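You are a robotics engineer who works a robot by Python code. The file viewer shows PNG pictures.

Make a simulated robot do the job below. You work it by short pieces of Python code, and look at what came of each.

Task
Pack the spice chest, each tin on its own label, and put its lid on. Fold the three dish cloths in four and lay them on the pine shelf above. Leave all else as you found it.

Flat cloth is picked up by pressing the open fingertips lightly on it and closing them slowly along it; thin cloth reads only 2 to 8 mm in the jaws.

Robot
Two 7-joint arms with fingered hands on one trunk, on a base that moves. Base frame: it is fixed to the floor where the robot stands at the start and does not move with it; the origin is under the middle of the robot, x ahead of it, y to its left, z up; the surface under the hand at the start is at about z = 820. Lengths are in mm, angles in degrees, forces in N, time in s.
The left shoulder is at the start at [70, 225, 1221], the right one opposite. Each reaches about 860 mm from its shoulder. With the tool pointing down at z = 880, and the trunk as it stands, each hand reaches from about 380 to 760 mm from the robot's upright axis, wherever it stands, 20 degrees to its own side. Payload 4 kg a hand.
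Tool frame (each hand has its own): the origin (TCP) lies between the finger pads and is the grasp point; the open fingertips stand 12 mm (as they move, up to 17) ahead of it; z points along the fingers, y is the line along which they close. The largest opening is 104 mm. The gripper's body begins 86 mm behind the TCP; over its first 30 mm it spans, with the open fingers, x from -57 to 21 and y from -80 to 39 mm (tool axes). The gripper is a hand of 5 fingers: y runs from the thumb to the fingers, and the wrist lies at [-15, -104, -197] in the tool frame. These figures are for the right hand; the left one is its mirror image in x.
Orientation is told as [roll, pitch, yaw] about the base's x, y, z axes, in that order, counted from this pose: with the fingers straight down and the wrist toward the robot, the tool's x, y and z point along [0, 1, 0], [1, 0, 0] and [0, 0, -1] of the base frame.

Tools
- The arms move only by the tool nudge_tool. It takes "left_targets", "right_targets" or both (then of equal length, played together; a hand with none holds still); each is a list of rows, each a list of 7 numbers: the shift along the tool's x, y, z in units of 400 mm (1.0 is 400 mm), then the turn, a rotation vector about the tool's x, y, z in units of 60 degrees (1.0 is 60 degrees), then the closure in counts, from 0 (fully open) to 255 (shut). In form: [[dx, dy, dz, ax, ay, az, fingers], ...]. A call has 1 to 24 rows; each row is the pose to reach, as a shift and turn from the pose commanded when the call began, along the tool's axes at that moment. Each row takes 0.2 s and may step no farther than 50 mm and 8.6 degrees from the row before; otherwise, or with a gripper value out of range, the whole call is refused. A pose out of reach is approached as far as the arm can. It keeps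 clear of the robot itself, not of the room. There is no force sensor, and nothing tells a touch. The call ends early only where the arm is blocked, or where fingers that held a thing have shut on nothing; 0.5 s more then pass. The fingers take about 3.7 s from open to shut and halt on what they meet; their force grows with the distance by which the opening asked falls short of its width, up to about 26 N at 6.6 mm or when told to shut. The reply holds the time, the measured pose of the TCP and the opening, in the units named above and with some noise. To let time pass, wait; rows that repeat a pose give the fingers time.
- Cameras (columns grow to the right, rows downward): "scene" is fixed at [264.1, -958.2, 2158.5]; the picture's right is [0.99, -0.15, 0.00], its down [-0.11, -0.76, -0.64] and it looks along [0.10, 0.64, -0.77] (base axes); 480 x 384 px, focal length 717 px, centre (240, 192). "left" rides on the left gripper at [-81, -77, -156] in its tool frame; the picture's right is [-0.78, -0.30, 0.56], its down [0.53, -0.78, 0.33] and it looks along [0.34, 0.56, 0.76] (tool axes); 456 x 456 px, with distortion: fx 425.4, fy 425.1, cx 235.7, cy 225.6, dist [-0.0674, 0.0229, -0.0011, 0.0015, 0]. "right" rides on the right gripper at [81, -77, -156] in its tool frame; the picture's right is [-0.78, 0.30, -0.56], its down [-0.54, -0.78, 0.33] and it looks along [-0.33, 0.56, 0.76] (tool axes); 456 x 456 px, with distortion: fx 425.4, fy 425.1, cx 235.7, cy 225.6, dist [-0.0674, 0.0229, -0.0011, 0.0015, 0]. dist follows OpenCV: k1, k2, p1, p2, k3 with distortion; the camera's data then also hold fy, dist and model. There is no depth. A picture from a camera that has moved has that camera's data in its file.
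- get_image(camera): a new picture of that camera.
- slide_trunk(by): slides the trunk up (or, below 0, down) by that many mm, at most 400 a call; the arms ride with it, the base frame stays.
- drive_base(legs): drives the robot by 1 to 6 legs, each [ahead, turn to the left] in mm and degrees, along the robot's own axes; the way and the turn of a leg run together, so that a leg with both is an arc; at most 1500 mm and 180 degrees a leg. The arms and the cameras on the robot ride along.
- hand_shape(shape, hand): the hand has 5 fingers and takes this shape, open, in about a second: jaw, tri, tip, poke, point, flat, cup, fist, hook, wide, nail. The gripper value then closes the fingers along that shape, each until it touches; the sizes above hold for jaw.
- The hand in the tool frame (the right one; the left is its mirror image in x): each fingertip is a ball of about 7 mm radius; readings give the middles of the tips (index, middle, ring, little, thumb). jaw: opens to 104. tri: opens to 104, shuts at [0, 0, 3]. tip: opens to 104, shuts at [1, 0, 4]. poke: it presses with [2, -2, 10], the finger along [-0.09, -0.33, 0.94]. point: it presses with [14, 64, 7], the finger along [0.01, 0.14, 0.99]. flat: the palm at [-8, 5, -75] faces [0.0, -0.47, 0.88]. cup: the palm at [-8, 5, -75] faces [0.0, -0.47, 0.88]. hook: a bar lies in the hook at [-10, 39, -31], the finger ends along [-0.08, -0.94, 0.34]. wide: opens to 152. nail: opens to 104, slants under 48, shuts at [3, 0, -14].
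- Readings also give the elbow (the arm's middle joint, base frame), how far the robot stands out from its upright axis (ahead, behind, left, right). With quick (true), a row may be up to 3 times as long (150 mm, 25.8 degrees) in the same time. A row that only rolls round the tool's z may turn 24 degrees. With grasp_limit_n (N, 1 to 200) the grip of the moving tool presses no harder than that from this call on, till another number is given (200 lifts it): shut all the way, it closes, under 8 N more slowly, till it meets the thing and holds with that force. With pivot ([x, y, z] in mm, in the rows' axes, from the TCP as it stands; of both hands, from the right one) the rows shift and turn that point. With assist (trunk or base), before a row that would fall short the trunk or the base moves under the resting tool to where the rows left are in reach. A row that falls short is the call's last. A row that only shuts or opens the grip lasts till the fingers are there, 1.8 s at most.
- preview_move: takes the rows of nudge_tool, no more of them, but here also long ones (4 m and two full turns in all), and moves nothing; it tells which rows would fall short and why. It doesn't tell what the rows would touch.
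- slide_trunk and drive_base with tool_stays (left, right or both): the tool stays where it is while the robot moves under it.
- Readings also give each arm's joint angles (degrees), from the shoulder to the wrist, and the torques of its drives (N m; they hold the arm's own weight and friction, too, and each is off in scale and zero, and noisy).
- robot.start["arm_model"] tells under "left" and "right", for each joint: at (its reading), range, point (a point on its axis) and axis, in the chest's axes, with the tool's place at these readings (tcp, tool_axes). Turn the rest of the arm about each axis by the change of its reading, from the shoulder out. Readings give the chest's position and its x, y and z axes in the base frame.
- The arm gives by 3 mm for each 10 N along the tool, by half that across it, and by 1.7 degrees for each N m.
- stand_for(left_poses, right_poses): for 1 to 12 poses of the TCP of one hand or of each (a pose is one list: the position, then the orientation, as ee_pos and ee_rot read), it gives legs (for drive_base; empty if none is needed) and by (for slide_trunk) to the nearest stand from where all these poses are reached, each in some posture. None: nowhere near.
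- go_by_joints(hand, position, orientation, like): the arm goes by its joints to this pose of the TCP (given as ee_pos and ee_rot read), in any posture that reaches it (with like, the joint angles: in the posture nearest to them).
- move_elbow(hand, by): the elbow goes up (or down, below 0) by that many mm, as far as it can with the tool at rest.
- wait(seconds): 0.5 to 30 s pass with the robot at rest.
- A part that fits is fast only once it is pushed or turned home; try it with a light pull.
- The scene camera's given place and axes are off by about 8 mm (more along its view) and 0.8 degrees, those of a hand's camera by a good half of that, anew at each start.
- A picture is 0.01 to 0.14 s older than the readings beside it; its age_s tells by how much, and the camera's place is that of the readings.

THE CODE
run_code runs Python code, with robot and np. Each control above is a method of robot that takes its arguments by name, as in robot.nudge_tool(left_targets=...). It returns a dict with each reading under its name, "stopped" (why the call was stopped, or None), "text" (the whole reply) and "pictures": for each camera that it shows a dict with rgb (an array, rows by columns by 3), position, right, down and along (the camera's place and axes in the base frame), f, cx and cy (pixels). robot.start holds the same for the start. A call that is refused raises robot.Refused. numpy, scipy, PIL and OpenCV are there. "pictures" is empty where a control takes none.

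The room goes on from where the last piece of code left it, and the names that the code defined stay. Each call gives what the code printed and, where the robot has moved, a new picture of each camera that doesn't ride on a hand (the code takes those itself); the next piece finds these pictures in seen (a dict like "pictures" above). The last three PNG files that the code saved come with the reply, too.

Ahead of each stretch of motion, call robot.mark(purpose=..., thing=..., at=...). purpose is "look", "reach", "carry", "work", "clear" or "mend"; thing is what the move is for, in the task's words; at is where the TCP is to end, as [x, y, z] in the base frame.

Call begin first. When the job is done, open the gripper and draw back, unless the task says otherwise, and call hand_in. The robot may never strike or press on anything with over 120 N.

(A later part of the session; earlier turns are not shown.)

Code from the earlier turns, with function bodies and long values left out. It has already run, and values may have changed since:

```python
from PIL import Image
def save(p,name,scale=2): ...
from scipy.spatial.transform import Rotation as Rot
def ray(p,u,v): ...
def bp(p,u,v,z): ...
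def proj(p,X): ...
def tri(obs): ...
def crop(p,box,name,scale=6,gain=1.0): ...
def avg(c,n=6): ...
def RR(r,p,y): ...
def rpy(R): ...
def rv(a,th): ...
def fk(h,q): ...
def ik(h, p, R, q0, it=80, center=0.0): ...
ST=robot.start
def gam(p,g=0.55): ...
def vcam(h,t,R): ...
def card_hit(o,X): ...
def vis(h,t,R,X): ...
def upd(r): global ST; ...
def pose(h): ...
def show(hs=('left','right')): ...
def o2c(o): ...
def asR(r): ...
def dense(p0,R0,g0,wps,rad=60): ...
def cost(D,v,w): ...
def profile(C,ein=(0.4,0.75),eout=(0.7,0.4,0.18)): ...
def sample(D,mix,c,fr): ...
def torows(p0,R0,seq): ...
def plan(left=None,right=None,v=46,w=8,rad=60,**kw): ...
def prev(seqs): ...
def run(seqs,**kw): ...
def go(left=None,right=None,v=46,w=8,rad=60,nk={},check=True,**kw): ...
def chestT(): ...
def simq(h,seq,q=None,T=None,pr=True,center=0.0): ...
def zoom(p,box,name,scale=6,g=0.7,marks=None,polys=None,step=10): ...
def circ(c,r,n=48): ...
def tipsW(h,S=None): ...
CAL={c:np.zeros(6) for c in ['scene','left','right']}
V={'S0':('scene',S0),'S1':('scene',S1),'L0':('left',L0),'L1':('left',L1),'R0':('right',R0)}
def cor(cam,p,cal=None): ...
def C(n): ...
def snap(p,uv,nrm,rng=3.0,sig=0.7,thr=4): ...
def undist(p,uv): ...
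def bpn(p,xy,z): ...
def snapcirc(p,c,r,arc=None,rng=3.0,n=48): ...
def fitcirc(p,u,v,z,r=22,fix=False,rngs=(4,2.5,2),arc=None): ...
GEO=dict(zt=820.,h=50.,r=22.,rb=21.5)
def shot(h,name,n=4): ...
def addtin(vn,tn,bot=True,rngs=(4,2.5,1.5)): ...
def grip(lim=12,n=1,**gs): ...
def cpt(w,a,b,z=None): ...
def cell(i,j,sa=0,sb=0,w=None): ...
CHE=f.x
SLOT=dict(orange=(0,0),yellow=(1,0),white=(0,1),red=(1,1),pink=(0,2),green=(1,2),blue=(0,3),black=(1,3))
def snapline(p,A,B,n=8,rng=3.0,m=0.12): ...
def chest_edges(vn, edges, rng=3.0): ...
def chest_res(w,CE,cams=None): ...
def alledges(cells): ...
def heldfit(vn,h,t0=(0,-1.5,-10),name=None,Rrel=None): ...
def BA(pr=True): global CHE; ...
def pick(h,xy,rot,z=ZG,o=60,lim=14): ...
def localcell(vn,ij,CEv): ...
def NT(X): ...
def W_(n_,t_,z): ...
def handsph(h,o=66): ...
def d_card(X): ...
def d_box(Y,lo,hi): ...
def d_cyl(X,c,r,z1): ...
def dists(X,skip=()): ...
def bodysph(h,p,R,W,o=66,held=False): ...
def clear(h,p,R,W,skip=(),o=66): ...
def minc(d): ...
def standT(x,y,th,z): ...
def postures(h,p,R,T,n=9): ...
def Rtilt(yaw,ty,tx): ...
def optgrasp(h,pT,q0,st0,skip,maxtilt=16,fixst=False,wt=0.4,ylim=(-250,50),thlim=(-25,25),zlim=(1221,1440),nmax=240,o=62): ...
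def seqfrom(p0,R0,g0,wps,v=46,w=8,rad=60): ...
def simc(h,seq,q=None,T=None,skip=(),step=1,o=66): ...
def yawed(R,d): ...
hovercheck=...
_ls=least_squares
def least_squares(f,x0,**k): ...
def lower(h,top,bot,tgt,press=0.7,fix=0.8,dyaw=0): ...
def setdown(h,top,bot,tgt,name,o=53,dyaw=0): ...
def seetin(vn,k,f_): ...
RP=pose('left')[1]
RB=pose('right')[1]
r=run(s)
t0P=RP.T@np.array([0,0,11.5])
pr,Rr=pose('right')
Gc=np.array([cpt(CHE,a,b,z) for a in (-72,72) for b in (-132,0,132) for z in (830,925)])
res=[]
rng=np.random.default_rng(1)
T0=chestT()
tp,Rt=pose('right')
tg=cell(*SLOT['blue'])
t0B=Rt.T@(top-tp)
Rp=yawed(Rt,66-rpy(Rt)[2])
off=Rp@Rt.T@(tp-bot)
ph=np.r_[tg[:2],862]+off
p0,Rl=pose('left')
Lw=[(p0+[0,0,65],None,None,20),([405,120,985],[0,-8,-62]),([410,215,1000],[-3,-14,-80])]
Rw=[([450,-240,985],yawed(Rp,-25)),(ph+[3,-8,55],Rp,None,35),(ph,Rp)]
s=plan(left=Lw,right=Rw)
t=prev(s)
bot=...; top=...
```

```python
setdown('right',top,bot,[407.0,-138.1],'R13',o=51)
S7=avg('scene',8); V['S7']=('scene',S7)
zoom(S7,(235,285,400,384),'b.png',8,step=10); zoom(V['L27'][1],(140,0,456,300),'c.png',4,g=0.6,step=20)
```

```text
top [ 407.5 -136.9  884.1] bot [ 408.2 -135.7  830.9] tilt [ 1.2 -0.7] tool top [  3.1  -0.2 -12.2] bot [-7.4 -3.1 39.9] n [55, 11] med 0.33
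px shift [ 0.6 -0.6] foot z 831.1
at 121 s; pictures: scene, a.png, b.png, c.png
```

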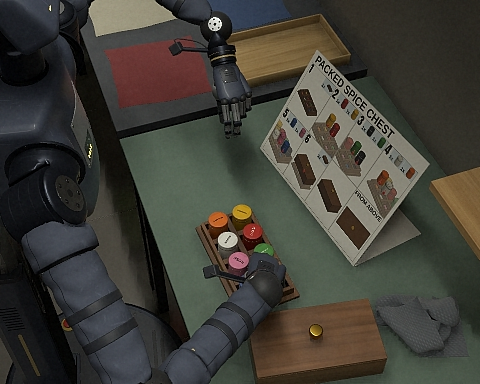

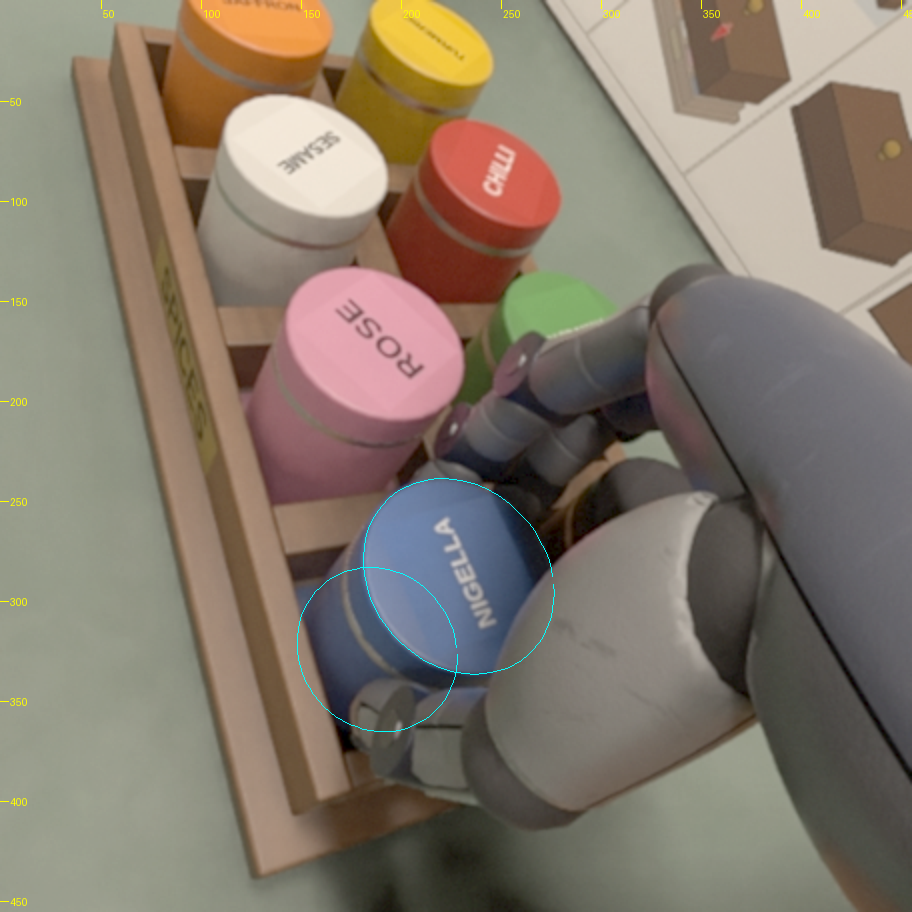

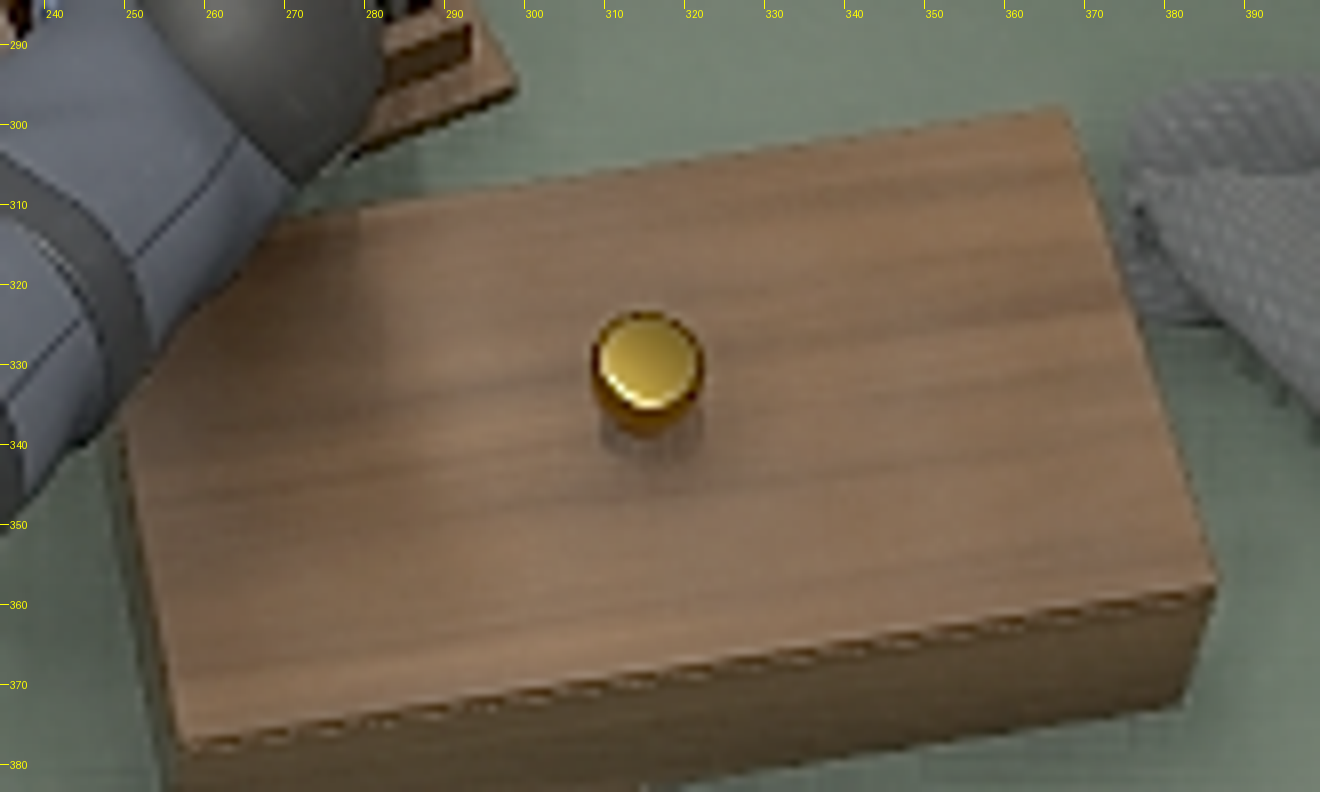

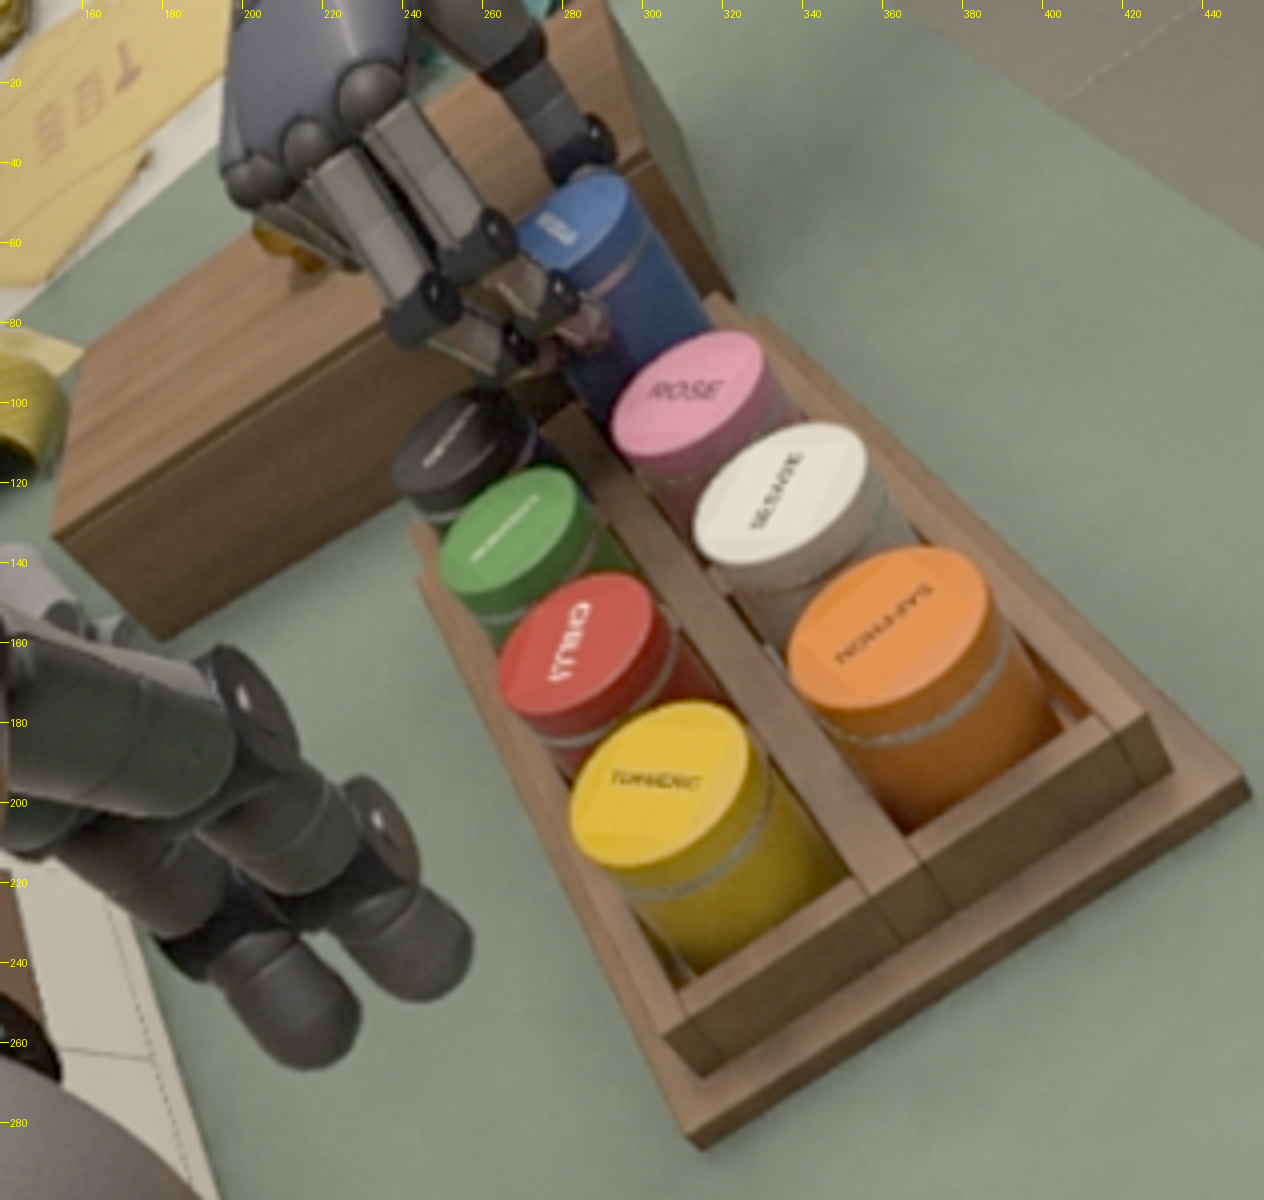

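```python
def px(o,s,x,y): return (o[0]+x/s-.5,o[1]+y/s-.5)
def boxpt(w,sa,sb,top):
    c,s_=np.cos(np.radians(w[2])),np.sin(np.radians(w[2])); a,b=sa*w[3]/2,sb*w[4]/2; return np.array([w[0]+a*c-b*s_,w[1]+a*s_+b*c,GEO['zt']+w[5]*top])
LO=[('S7',1,1,1,px((235,285),8,1063,105)),('S7',1,-1,1,px((235,285),8,1218,580)),('S7',-1,-1,1,px((235,285),8,180,742)),('S7',1,-1,0,px((235,285),8,1183,705)),
('L27',1,1,1,px((140,0),4,52,533)),('L27',1,1,0,px((140,0),4,162,642)),('L27',-1,1,1,px((140,0),4,648,150)),('L27',-1,1,0,px((140,0),4,735,297)),('L27',1,-1,1,px((140,0),4,85,350)),
('L26',1,1,1,px((0,0),2,205,73)),('L26',1,1,0,px((0,0),2,322,144)),('L26',-1,1,0,px((0,0),2,837,134)),('R1',1,1,1,px((0,0),2,198,449)),('R1',1,-1,1,px((0,0),2,474,613)),('R0',1,1,1,px((0,0),2,280,365))]
f=_ls(lambda w:np.concatenate([proj(C(v),boxpt(w,a,b,t))[0]-uv for v,a,b,t,uv in LO]),[520,-285,0,260,140,62]); LID=f.x; print('lid',LID.round(1),f.fun.round(1))
OO=[('L27',-1,1,'rim',px((140,0),4,1146,708)),('L27',-1,1,'foot',px((140,0),4,1172,768)),('L27',-1,1,'base',px((140,0),4,1242,773)),('L27',1,1,'rim',px((140,0),4,663,1035)),('L27',1,1,'foot',px((140,0),4,706,1078)),('L27',1,1,'base',px((140,0),4,685,1133)),
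('R13',-1,1,'rim',px((0,0),2,116,24)),('R13',-1,1,'base',px((0,0),2,78,57)),('R13',-1,-1,'rim',px((0,0),2,316,797)),('R13',-1,-1,'foot',px((0,0),2,297,814)),('R13',-1,-1,'base',px((0,0),2,260,874)),('S7',1,-1,'base',px((235,285),8,515,85)),('S7',1,-1,'rim',px((235,285),8,473,25)),
('L26',-1,-1,'rim',px((0,0),2,723,244)),('L26',-1,-1,'foot',px((0,0),2,762,280)),('L26',-1,-1,'base',px((0,0),2,808,235))]
def opt_(w,sa,sb,k,ch=None):
    ch=CHE if ch is None else ch
    return cpt(ch,sa*w[0]/2,sb*w[1]/2,CHE[5] if k=='rim' else w[4]) if k!='base' else cpt(ch,sa*w[2]/2,sb*w[3]/2,w[4])
vs_=['L27','R13','S7','L26']
def res(w): return np.r_[np.concatenate([proj(C(v),opt_(w,a,b,k)+np.r_[w[5+2*vs_.index(v):7+2*vs_.index(v)],0])[0]-uv for v,a,b,k,uv in OO]),w[5:]/2]
f=_ls(res,np.r_[122,242,143,263,830,np.zeros(8)]); OUT=f.x[:5]; print('outer',f.x.round(1),np.abs(f.fun).max())
kn=tri([(C('S7'),*px((235,285),8,649,360)),(C('R1'),113.5,432)]); print('knob top',kn)
zoom(V['R1'][1],(70,390,170,456),'a.png',8,step=10)
```

```text
lid [ 513.2 -285.     0.7  257.9  136.    63.2] [ 0.1  0.6  0.1  0.3 -0.3  0.4 -0.3 -0.6  1.9  1.2  1.3  0.   2.9 -0.6
  3.2 -0.1  2.3  0.3 -4.   0.3 -2.8 -0.8 -2.5 -1.5  0.7  0.9 -0.2  0.1
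 -0.1  0.4]
outer [ 1.219e+02  2.407e+02  1.417e+02  2.607e+02  8.300e+02 -3.000e-01
 -1.900e+00  5.000e-01 -9.000e-01 -5.000e-01 -9.000e-01 -2.300e+00
 -6.000e-01] 2.069106909719153
knob top (array([ 513.24774089, -283.87470964,  909.64908812]), [0.8917923027429223, 0.8917923027429847])
at 121 s; pictures: a.png
```

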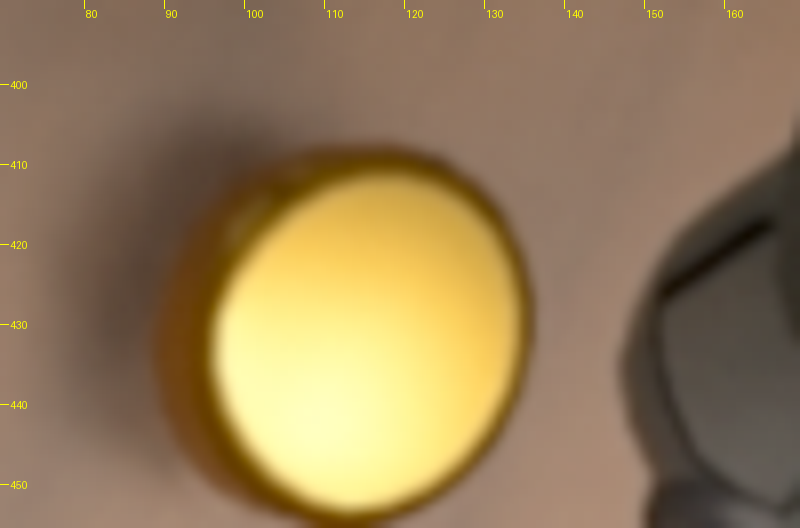

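```python
p0,Rr=pose('right'); KN=np.array([513.3,-284.5])
robot.mark(purpose='reach',thing='lid of the spice chest',at=[*KN,903])
go(right=[(p0+[0,0,65],None,None,20),([KN[0]-15,KN[1]+20,955],[0,0,56],o2c(52)),([*KN,935],[0,0,56],o2c(52))]); show()
shot('right','R14'); shot('left','L28'); S8=avg('scene',6); V['S8']=('scene',S8)
def lidpoly(q,w=None):
    w=LID if w is None else w; cs=[(-1,-1),(-1,1),(1,1),(1,-1),(-1,-1)]; t=np.linspace(0,1,8)[:,None]
    return [np.vstack([proj(q,boxpt(w,*a,k)+(boxpt(w,*b,k)-boxpt(w,*a,k))*t) for a,b in zip(cs[:-1],cs[1:])]) for k in (0,1)]
zoom(V['R14'][1],(0,0,456,456),'a.png',2,step=50,polys=lidpoly(C('R14'))[1:]+[proj(C('R14'),circ([*KN,910],13))])
zoom(V['L28'][1],(180,20,260,100),'b.png',10,g=0.5,step=10,marks=proj(C('L28'),[[*KN,z] for z in (884.5,890,900,910)]))
zoom(V['L28'][1],(140,0,456,300),'c.png',3,g=0.6,step=20)
```

```text
left [409.6, 215.7, 999.2] [-3.3, -14.1, -79.5] open 50.4 q [84, 74, -108, 112, 134, -40, -73] elb [177.0, 539.0, 1281.0]
right [513.0, -284.5, 936.1] [-0.2, -0.1, 56.1] open 50.7 q [41, 62, -55, 96, 90, -51, -37] elb [187.0, -507.0, 1180.0]
base [-2.0, 1.3, 0.1] chest [-2.0, 2.2, 1300.0] t 123.5
at 123 s; pictures: scene, a.png, b.png, c.png
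```

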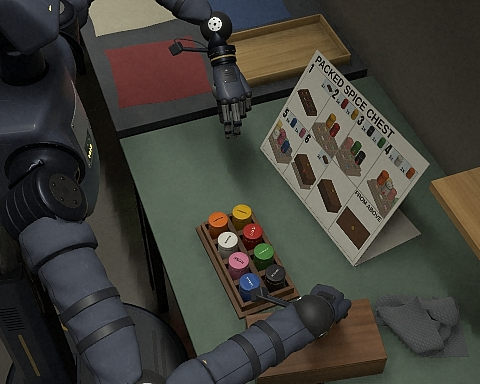

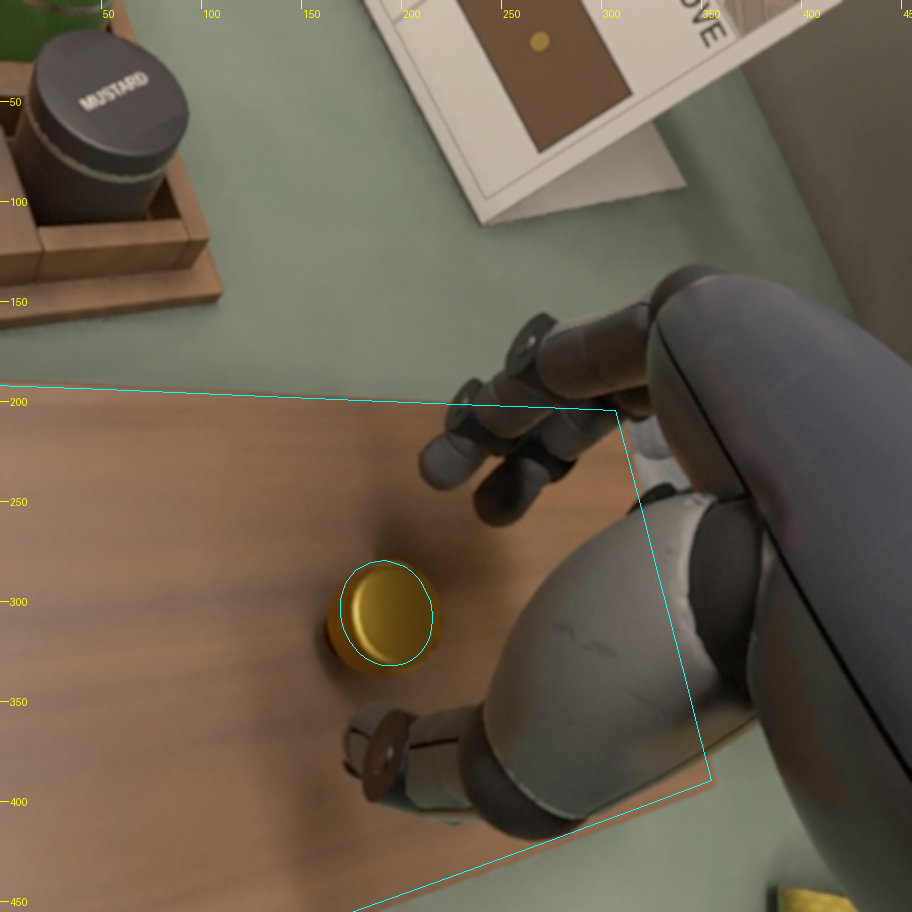

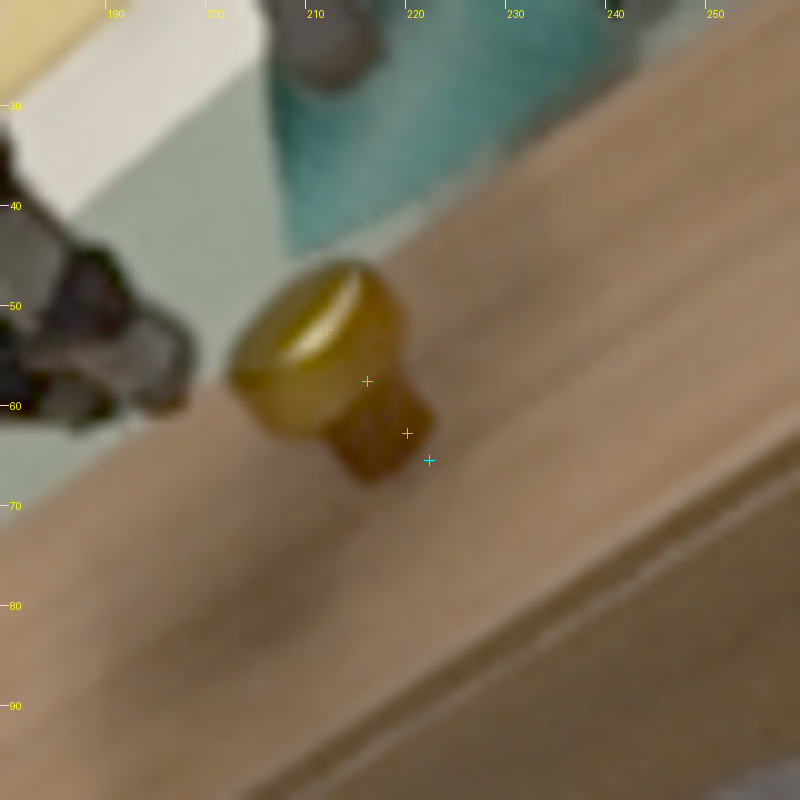

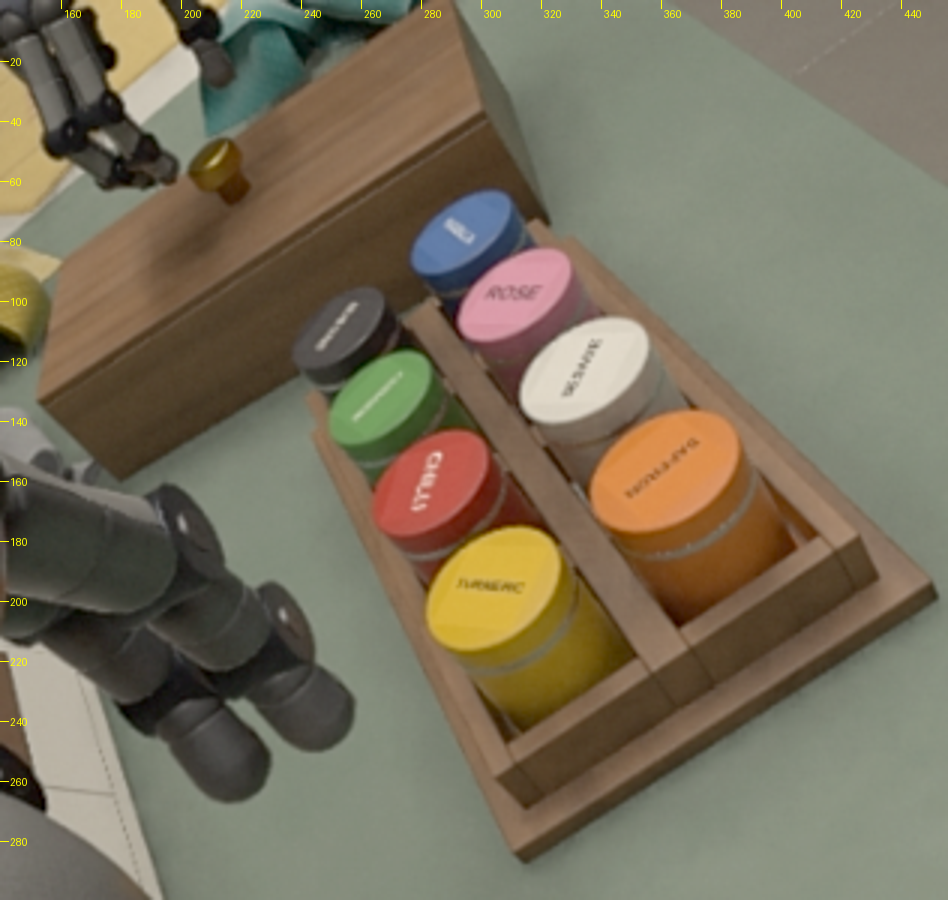

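```python
go(right=[([*KN,908],[0,0,56],o2c(44))],v=25); grip(24,right=255); show(['right']); print(ST['right_fingertips'])
shot('right','R15',2); tq0=np.array(ST['right_joint torques'])
robot.mark(purpose='carry',thing='lid of the spice chest',at=[413,-43,917])
p0,Rr=pose('right'); PG,RGl=p0.copy(),Rr.copy()
go(right=[(p0+[0,0,45],None)],v=25); show(['right']); print(ST['right_fingertips'],np.array(ST['right_joint torques'])-tq0)
shot('right','R16'); shot('left','L29'); S9=avg('scene',6); V['S9']=('scene',S9)
im=np.hstack([gam(V['R15'][1])['rgb'],gam(V['R16'][1])['rgb']]); Image.fromarray(im).resize((1368,684),Image.BICUBIC).save('a.png')
zoom(V['L29'][1],(100,0,456,300),'b.png',3,g=0.6,step=20)
```

```text
right [513.3, -284.1, 907.9] [-0.3, 0.0, 55.6] open 21.0 q [39, 60, -56, 93, 89, -48, -39] elb [188.0, -502.0, 1169.0]
base [-2.0, 1.3, 0.1] chest [-2.0, 2.3, 1300.0] t 126.8
[[8.5, 15.7, 3.5], [-8.7, 18.7, 3.3], [-23.4, -7.0, -59.6], [-35.9, -8.3, -66.4], [0.2, -17.5, 3.2]]
right [513.6, -284.5, 952.5] [-0.1, 0.1, 55.7] open 17.6 q [42, 63, -54, 97, 89, -53, -35] elb [187.0, -509.0, 1185.0]
base [-2.0, 1.3, 0.1] chest [-1.4, 1.9, 1300.0] t 128.3
[[9.4, 13.6, 4.4], [-9.8, 18.3, 4.3], [-25.0, -4.6, -66.3], [-37.0, -5.8, -69.5], [-0.1, -16.8, 3.2]] [1.79 0.36 1.77 0.42 0.21 0.29 0.08]
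at 128 s; pictures: scene, a.png, b.png
```

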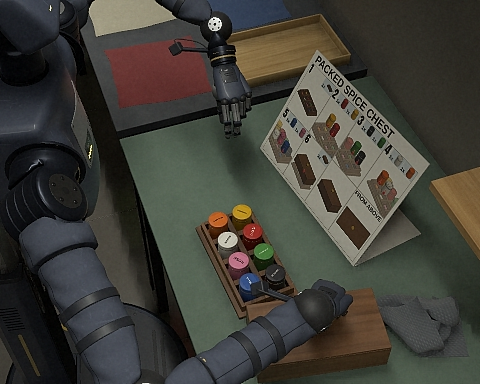

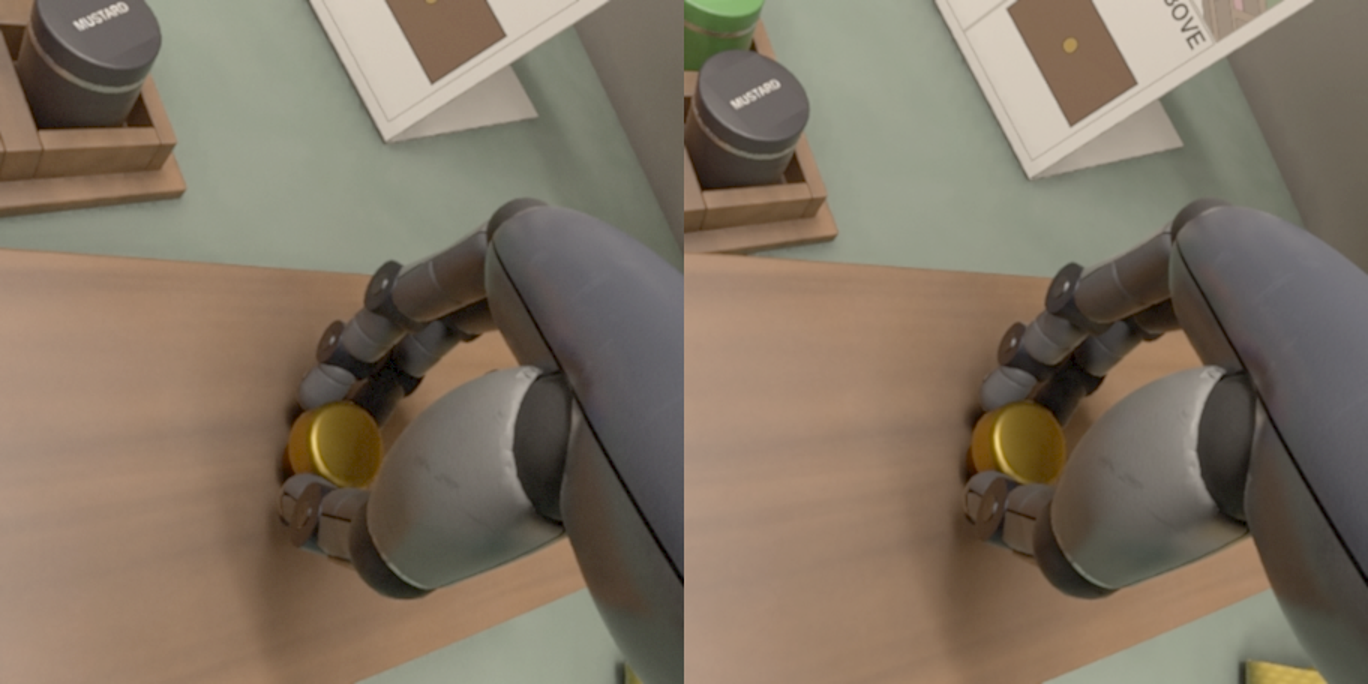

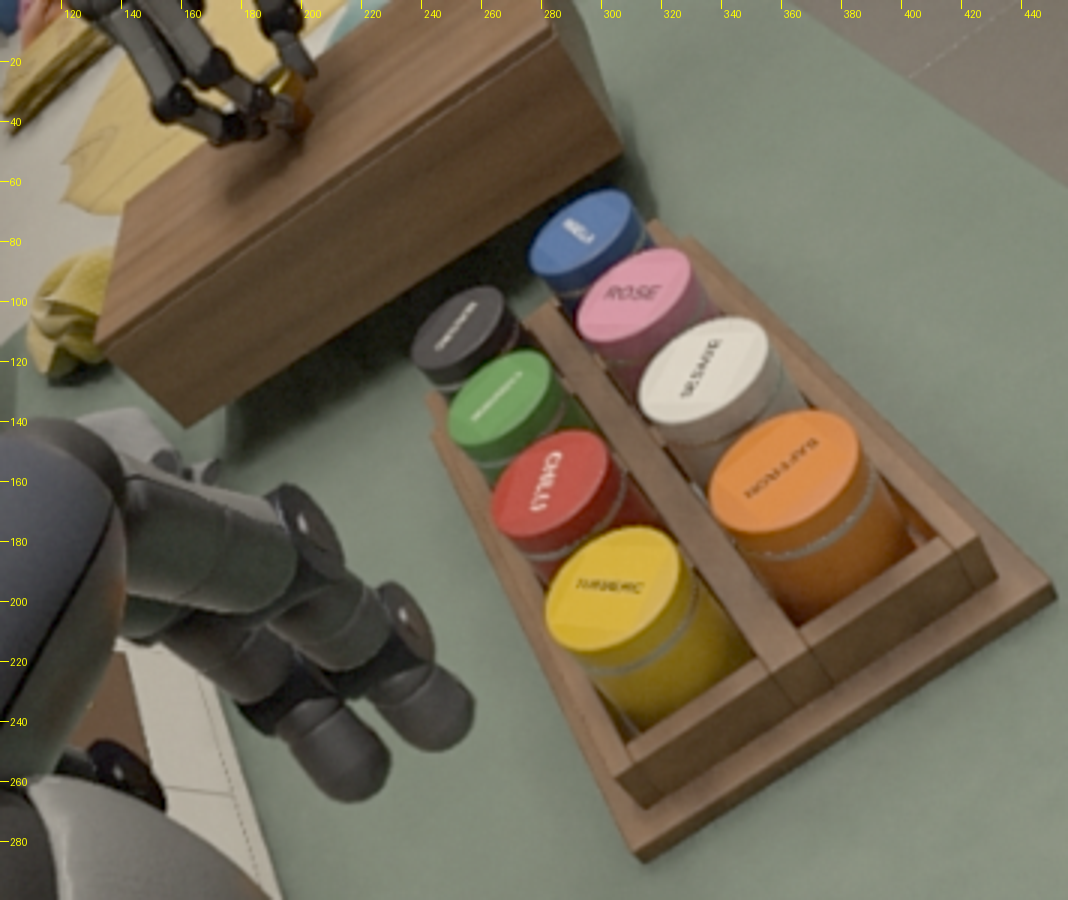

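```python
dy=(CHE[2]-90)-LID[2]; RT=yawed(RGl,dy); offk=yawed(np.eye(3),dy)@np.r_[PG[:2]-LID[:2],0]
ph=np.r_[CHE[:2],981]+offk; print(ph,rpy(RT))
go(right=[([508,-272,997],yawed(RGl,-4),None,30),(ph+[5,-15,16],yawed(RT,4),None,30),(ph,RT)],v=38,w=7); show(['right']); print(ST['right_fingertips'])
shot('right','R17'); shot('left','L30'); S10=avg('scene',8); V['S10']=('scene',S10)
# lid pose: x,y,z(bottom),roll,pitch,yaw
def lidpt(w,a,b,c): return w[:3]+Rot.from_euler('xyz',w[3:6],degrees=True).as_matrix()@np.array([a*LD[0]/2,b*LD[1]/2,c*LD[2]])
LD=np.array([136.,257.,63.2]); LP=np.r_[CHE[:2],894.5,0,0,CHE[2]]
def lidedges(w,q):
    t=np.linspace(0,1,8)[:,None]; out=[]; cs=[(-1,-1),(-1,1),(1,1),(1,-1),(-1,-1)]
    for a,b in zip(cs[:-1],cs[1:]):
        for k in (0,1): out.append(proj(q,lidpt(w,*a,k)+(lidpt(w,*b,k)-lidpt(w,*a,k))*t))
        out.append(proj(q,[lidpt(w,*a,0),lidpt(w,*a,1)]))
    return out
zoom(V['L30'][1],(150,0,456,300),'a.png',4,g=0.6,step=20,polys=lidedges(LP,C('L30')))
zoom(S10,(180,160,320,330),'b.png',6,g=0.6,step=20,polys=lidedges(LP,C('S10')))
zoom(V['R17'][1],(0,0,456,456),'c.png',2,g=0.6,step=50)
```

```text
[414.00160166 -42.83372966 981.        ] [-3.00000000e-01  1.27222187e-14 -2.07238014e+01]
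right [413.8, -43.1, 981.3] [-0.2, -0.2, -20.4] open 17.9 q [58, 22, -85, 124, 25, -115, 107] elb [334.0, -327.0, 1134.0]
base [-2.0, 1.3, 0.1] chest [-1.6, 2.4, 1300.0] t 131.5
[[9.4, 13.6, 4.4], [-10.2, 18.1, 3.7], [-25.0, -4.6, -66.3], [-37.0, -5.8, -69.5], [-0.1, -16.8, 3.2]]
at 131 s; pictures: scene, a.png, b.png, c.png
```

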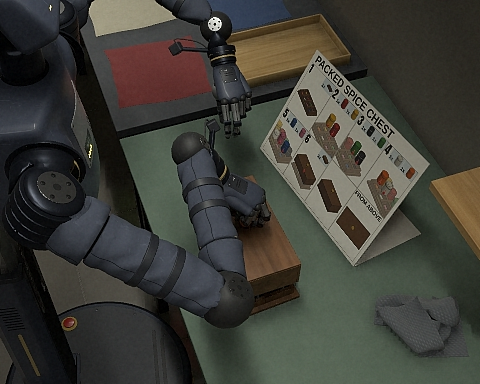

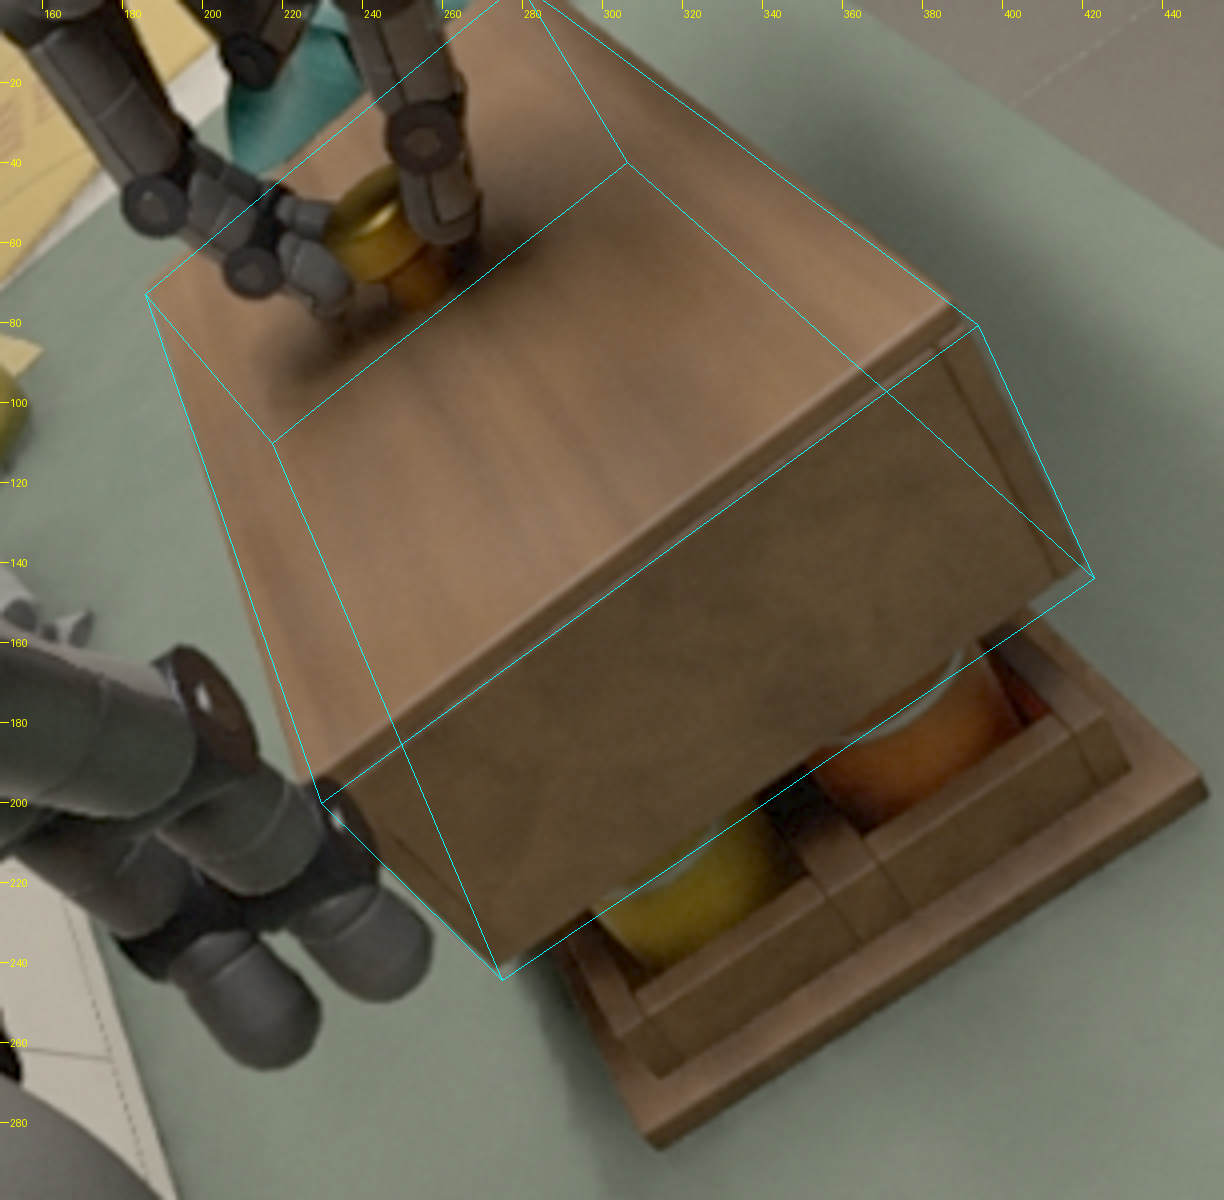

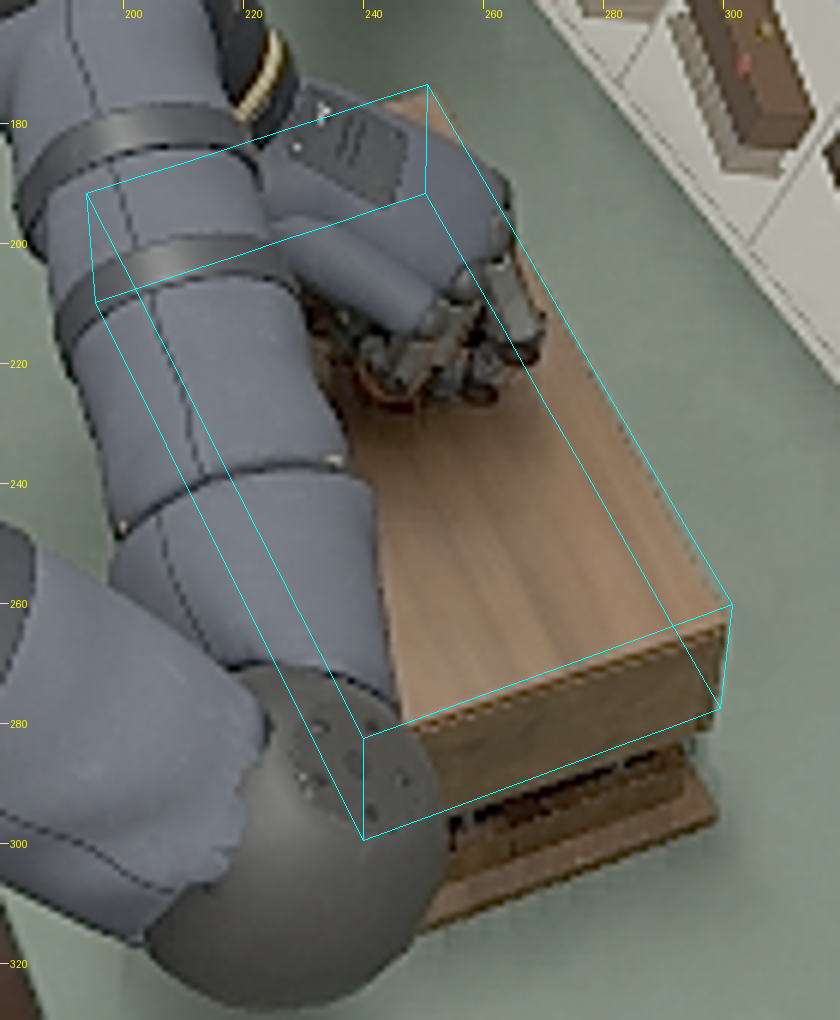

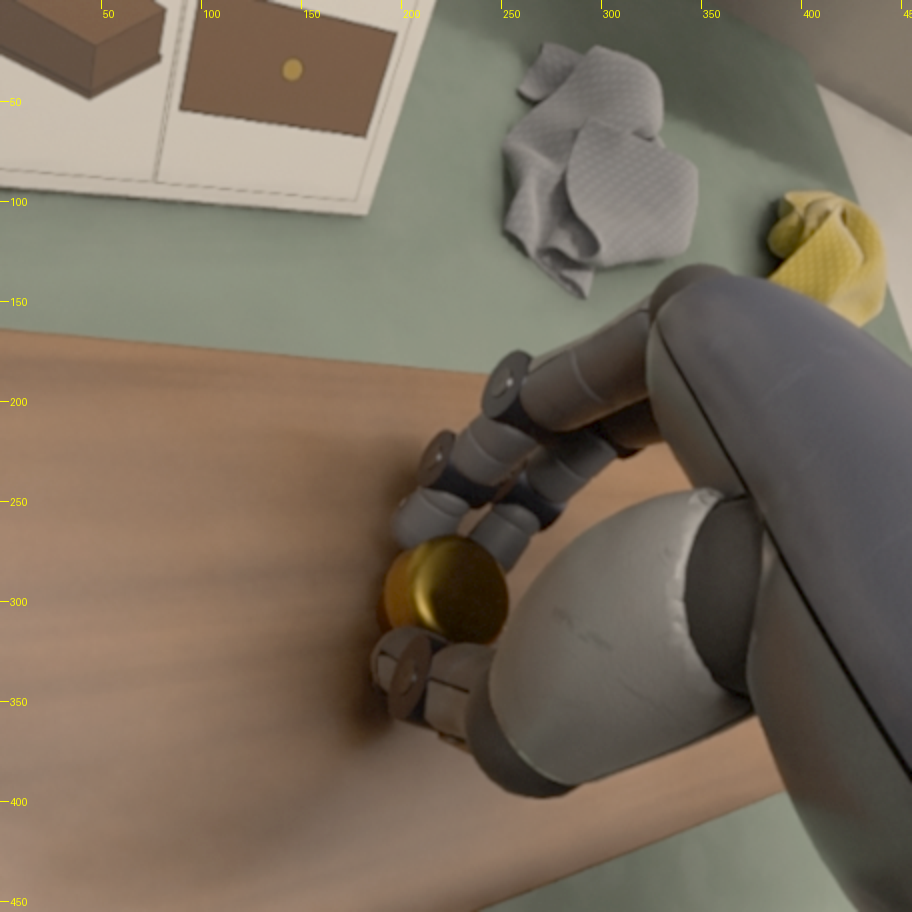

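```python
def lidP(w,D,a,b,c): return w[:3]+Rot.from_euler('xyz',w[3:6],degrees=True).as_matrix()@np.array([a*D[0]/2,b*D[1]/2,c*D[2]])
PAR=dict(D=np.array([136.5,257.,63.2]),st=np.array([513.2,-285,0.7-90]),lp=np.r_[CHE[0],CHE[1]-1,894.5,1.2,0,CHE[2]],ch=CHE[:3].copy(),out=OUT.copy())
def endpts(P,kind,A,B):
    if kind=='lid': return lidP(P['lp'],P['D'],*A),lidP(P['lp'],P['D'],*B)
    if kind=='st': w=np.r_[P['st'][:2],GEO['zt'],0,0,P['st'][2]]; return lidP(w,P['D'],*A),lidP(w,P['D'],*B)
    ch=np.r_[P['ch'],CHE[3:]]; o=P['out']
    def g(a,b,k):
        if k=='bb': return cpt(ch,a*o[2]/2,b*o[3]/2,GEO['zt'])
        return opt_(o,a,b,k,ch)
    return g(*A),g(*B)
def getl(vn,kind,A,B,rng=5,t0=0.08,t1=0.92,n=14,thr=2.5):
    p=C(vn); a,b=endpts(PAR,kind,A,B); t=np.linspace(t0,t1,n)[:,None]; X=a+(b-a)*t; uv=proj(p,X); tg=proj(p,X+(b-a)*0.001)-uv; nr=np.stack([tg[:,1],-tg[:,0]],1); nr/=np.linalg.norm(nr,axis=1)[:,None]
    e=snap(p,uv,nr,rng,thr=thr); return (vn,kind,A,B,e[~np.isnan(e[:,0])])
def fitlines(LL,free=('D','st','lp','ch','out'),pri={}):
    vs=sorted({x[0] for x in LL}); U=[undist(V[x[0]][1],x[4]) if len(x[4]) else np.zeros((0,2)) for x in LL]; P0={k:v.copy() for k,v in PAR.items()}
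    sg=dict(D=[3,3,3],st=[5,5,2],lp=[10,10,10,5,5,5],ch=[.5,.5,.1],out=[1,1,1,1,.5]); sg.update(pri)
    def un(x):
        P=dict(P0); i=0
        for k in free: P[k]=x[i:i+len(P0[k])]; i+=len(P0[k])
        return P,dict(zip(vs,x[i:].reshape(-1,6)))
    def f(x,det=False):
        P,D=un(x); cs={v:cor(V[v][0],V[v][1],{V[v][0]:CAL[V[v][0]]+D[v]}) for v in vs}; o=[]
        for (vn,kind,A,B,e),xy in zip(LL,U):
            p=cs[vn]; a,b=endpts(P,kind,A,B); nn=np.cross(a-p['position'],b-p['position']); l=np.array([nn@p['right'],nn@p['down'],nn@p['along']]); o.append((xy@l[:2]+l[2])/np.linalg.norm(l[:2])*p['f'])
        if det: return o
        return np.concatenate([a/0.8 for a in o]+[(P[k]-P0[k])/sg[k] for k in free]+[D[v]/([1,1,1,.15,.15,.15] if V[v][0]!='scene' else [.5,.5,.5,.03,.03,.03]) for v in vs])
    s=_ls(f,np.r_[np.concatenate([P0[k] for k in free]),np.zeros(6*len(vs))],loss='soft_l1',x_scale='jac'); P,D=un(s.x); PAR.update(P)
    sd=np.sqrt(np.diag(np.linalg.inv(s.jac.T@s.jac))); Ps,_=un(sd)
    for k in free: print(k,P[k].round(2),'+-',Ps[k].round(2))
    print([(x[0],x[1],x[2],x[3],len(r),round(float(np.median(np.abs(r))),1)) for x,r in zip(LL,f(s.x,True)) if len(r)==0 or np.median(np.abs(r))>0.6]); print({v:d.round(2).tolist() for v,d in D.items()})
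    return D
def lines_now(L,S,R,rl=7,rs=3.5):
    return [getl(L,'lid',(-1,1,1),(1,1,1),rl,t1=.85),getl(L,'lid',(-1,1,0),(1,1,0),rl),getl(L,'lid',(1,-1,1),(1,1,1),rl,t1=.85),getl(L,'lid',(-1,-1,1),(-1,1,1),rl,t0=.25),getl(L,'lid',(-1,1,0),(-1,1,1),rl),
     getl(L,'ch',(-1,1,'bb'),(1,1,'bb'),3),getl(L,'ch',(-1,1,'base'),(1,1,'base'),3),getl(L,'ch',(-1,1,'base'),(-1,-1,'base'),3,t0=.02,t1=.2,n=8),getl(L,'ch',(1,1,'base'),(1,-1,'base'),3,t0=.02,t1=.15,n=8),
     getl(S,'lid',(1,-1,1),(1,1,1),rs,t1=.45),getl(S,'lid',(-1,-1,1),(1,-1,1),rs,t0=.25),getl(S,'lid',(1,-1,0),(1,-1,1),rs,n=6),getl(S,'ch',(-1,-1,'bb'),(1,-1,'bb'),1.5,t0=.25),
     getl(R,'lid',(1,-1,1),(1,1,1),8,t0=.3,t1=.75),getl(R,'lid',(-1,-1,1),(-1,1,1),8,t0=0.0,t1=.1)]
STL=[getl('S7','st',(1,-1,1),(1,1,1),2),getl('S7','st',(-1,1,1),(1,1,1),2),getl('S7','st',(-1,-1,1),(-1,1,1),2,t0=.25),getl('S7','st',(-1,-1,1),(1,-1,1),2,t0=.4),getl('S7','st',(1,-1,0),(1,1,0),2,t0=.5),
 getl('R14','st',(-1,-1,1),(-1,1,1),4,t0=.3,t1=.65),getl('R14','st',(-1,1,1),(1,1,1),4,t0=.05,t1=.3),getl('R1','st',(-1,1,1),(1,1,1),4),getl('R1','st',(-1,-1,1),(-1,1,1),4,t0=.5)]
LL=lines_now('L30','S10','R17')
def drawl(LL,vn,box,name,sc): zoom(V[vn][1],box,name,sc,g=0.6,step=20,marks=np.vstack([x[4] for x in LL if x[0]==vn]))
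drawl(LL,'L30',(150,0,456,300),'a.png',4); drawl(LL,'S10',(220,160,320,330),'b.png',6); drawl(LL,'R17',(0,100,456,456),'c.png',2)
D=fitlines(LL+STL)
```

```text
D [137.2  255.92  66.23] +- [0.42 0.6  0.57]
st [ 513.35 -285.5   -89.5 ] +- [0.78 0.72 0.15]
lp [ 4.1147e+02 -4.5230e+01  8.9256e+02  7.7000e-01  1.2500e+00  1.3380e+01] +- [0.52 0.87 0.89 0.23 0.3  0.13]
ch [412.93 -43.05  14.46] +- [0.47 0.46 0.11]
out [121.86 240.71 142.02 261.17 829.61] +- [1.   1.   0.49 0.97 0.36]
[('L30', 'lid', (-1, 1, 0), (1, 1, 0), 13, 1.1)]
{'L30': [0.14, 0.03, 0.73, 0.0, 0.05, 0.23], 'R1': [0.48, 0.09, 0.14, -0.02, 0.07, 0.0], 'R14': [-0.03, -0.24, -0.01, 0.04, -0.0, -0.04], 'R17': [0.26, -0.6, -0.34, 0.04, 0.04, 0.01], 'S10': [0.02, -0.18, 0.02, 0.02, 0.0, -0.0], 'S7': [-0.04, -0.05, 0.02, 0.0, -0.0, 0.0]}
at 131 s; pictures: a.png, b.png, c.png
```

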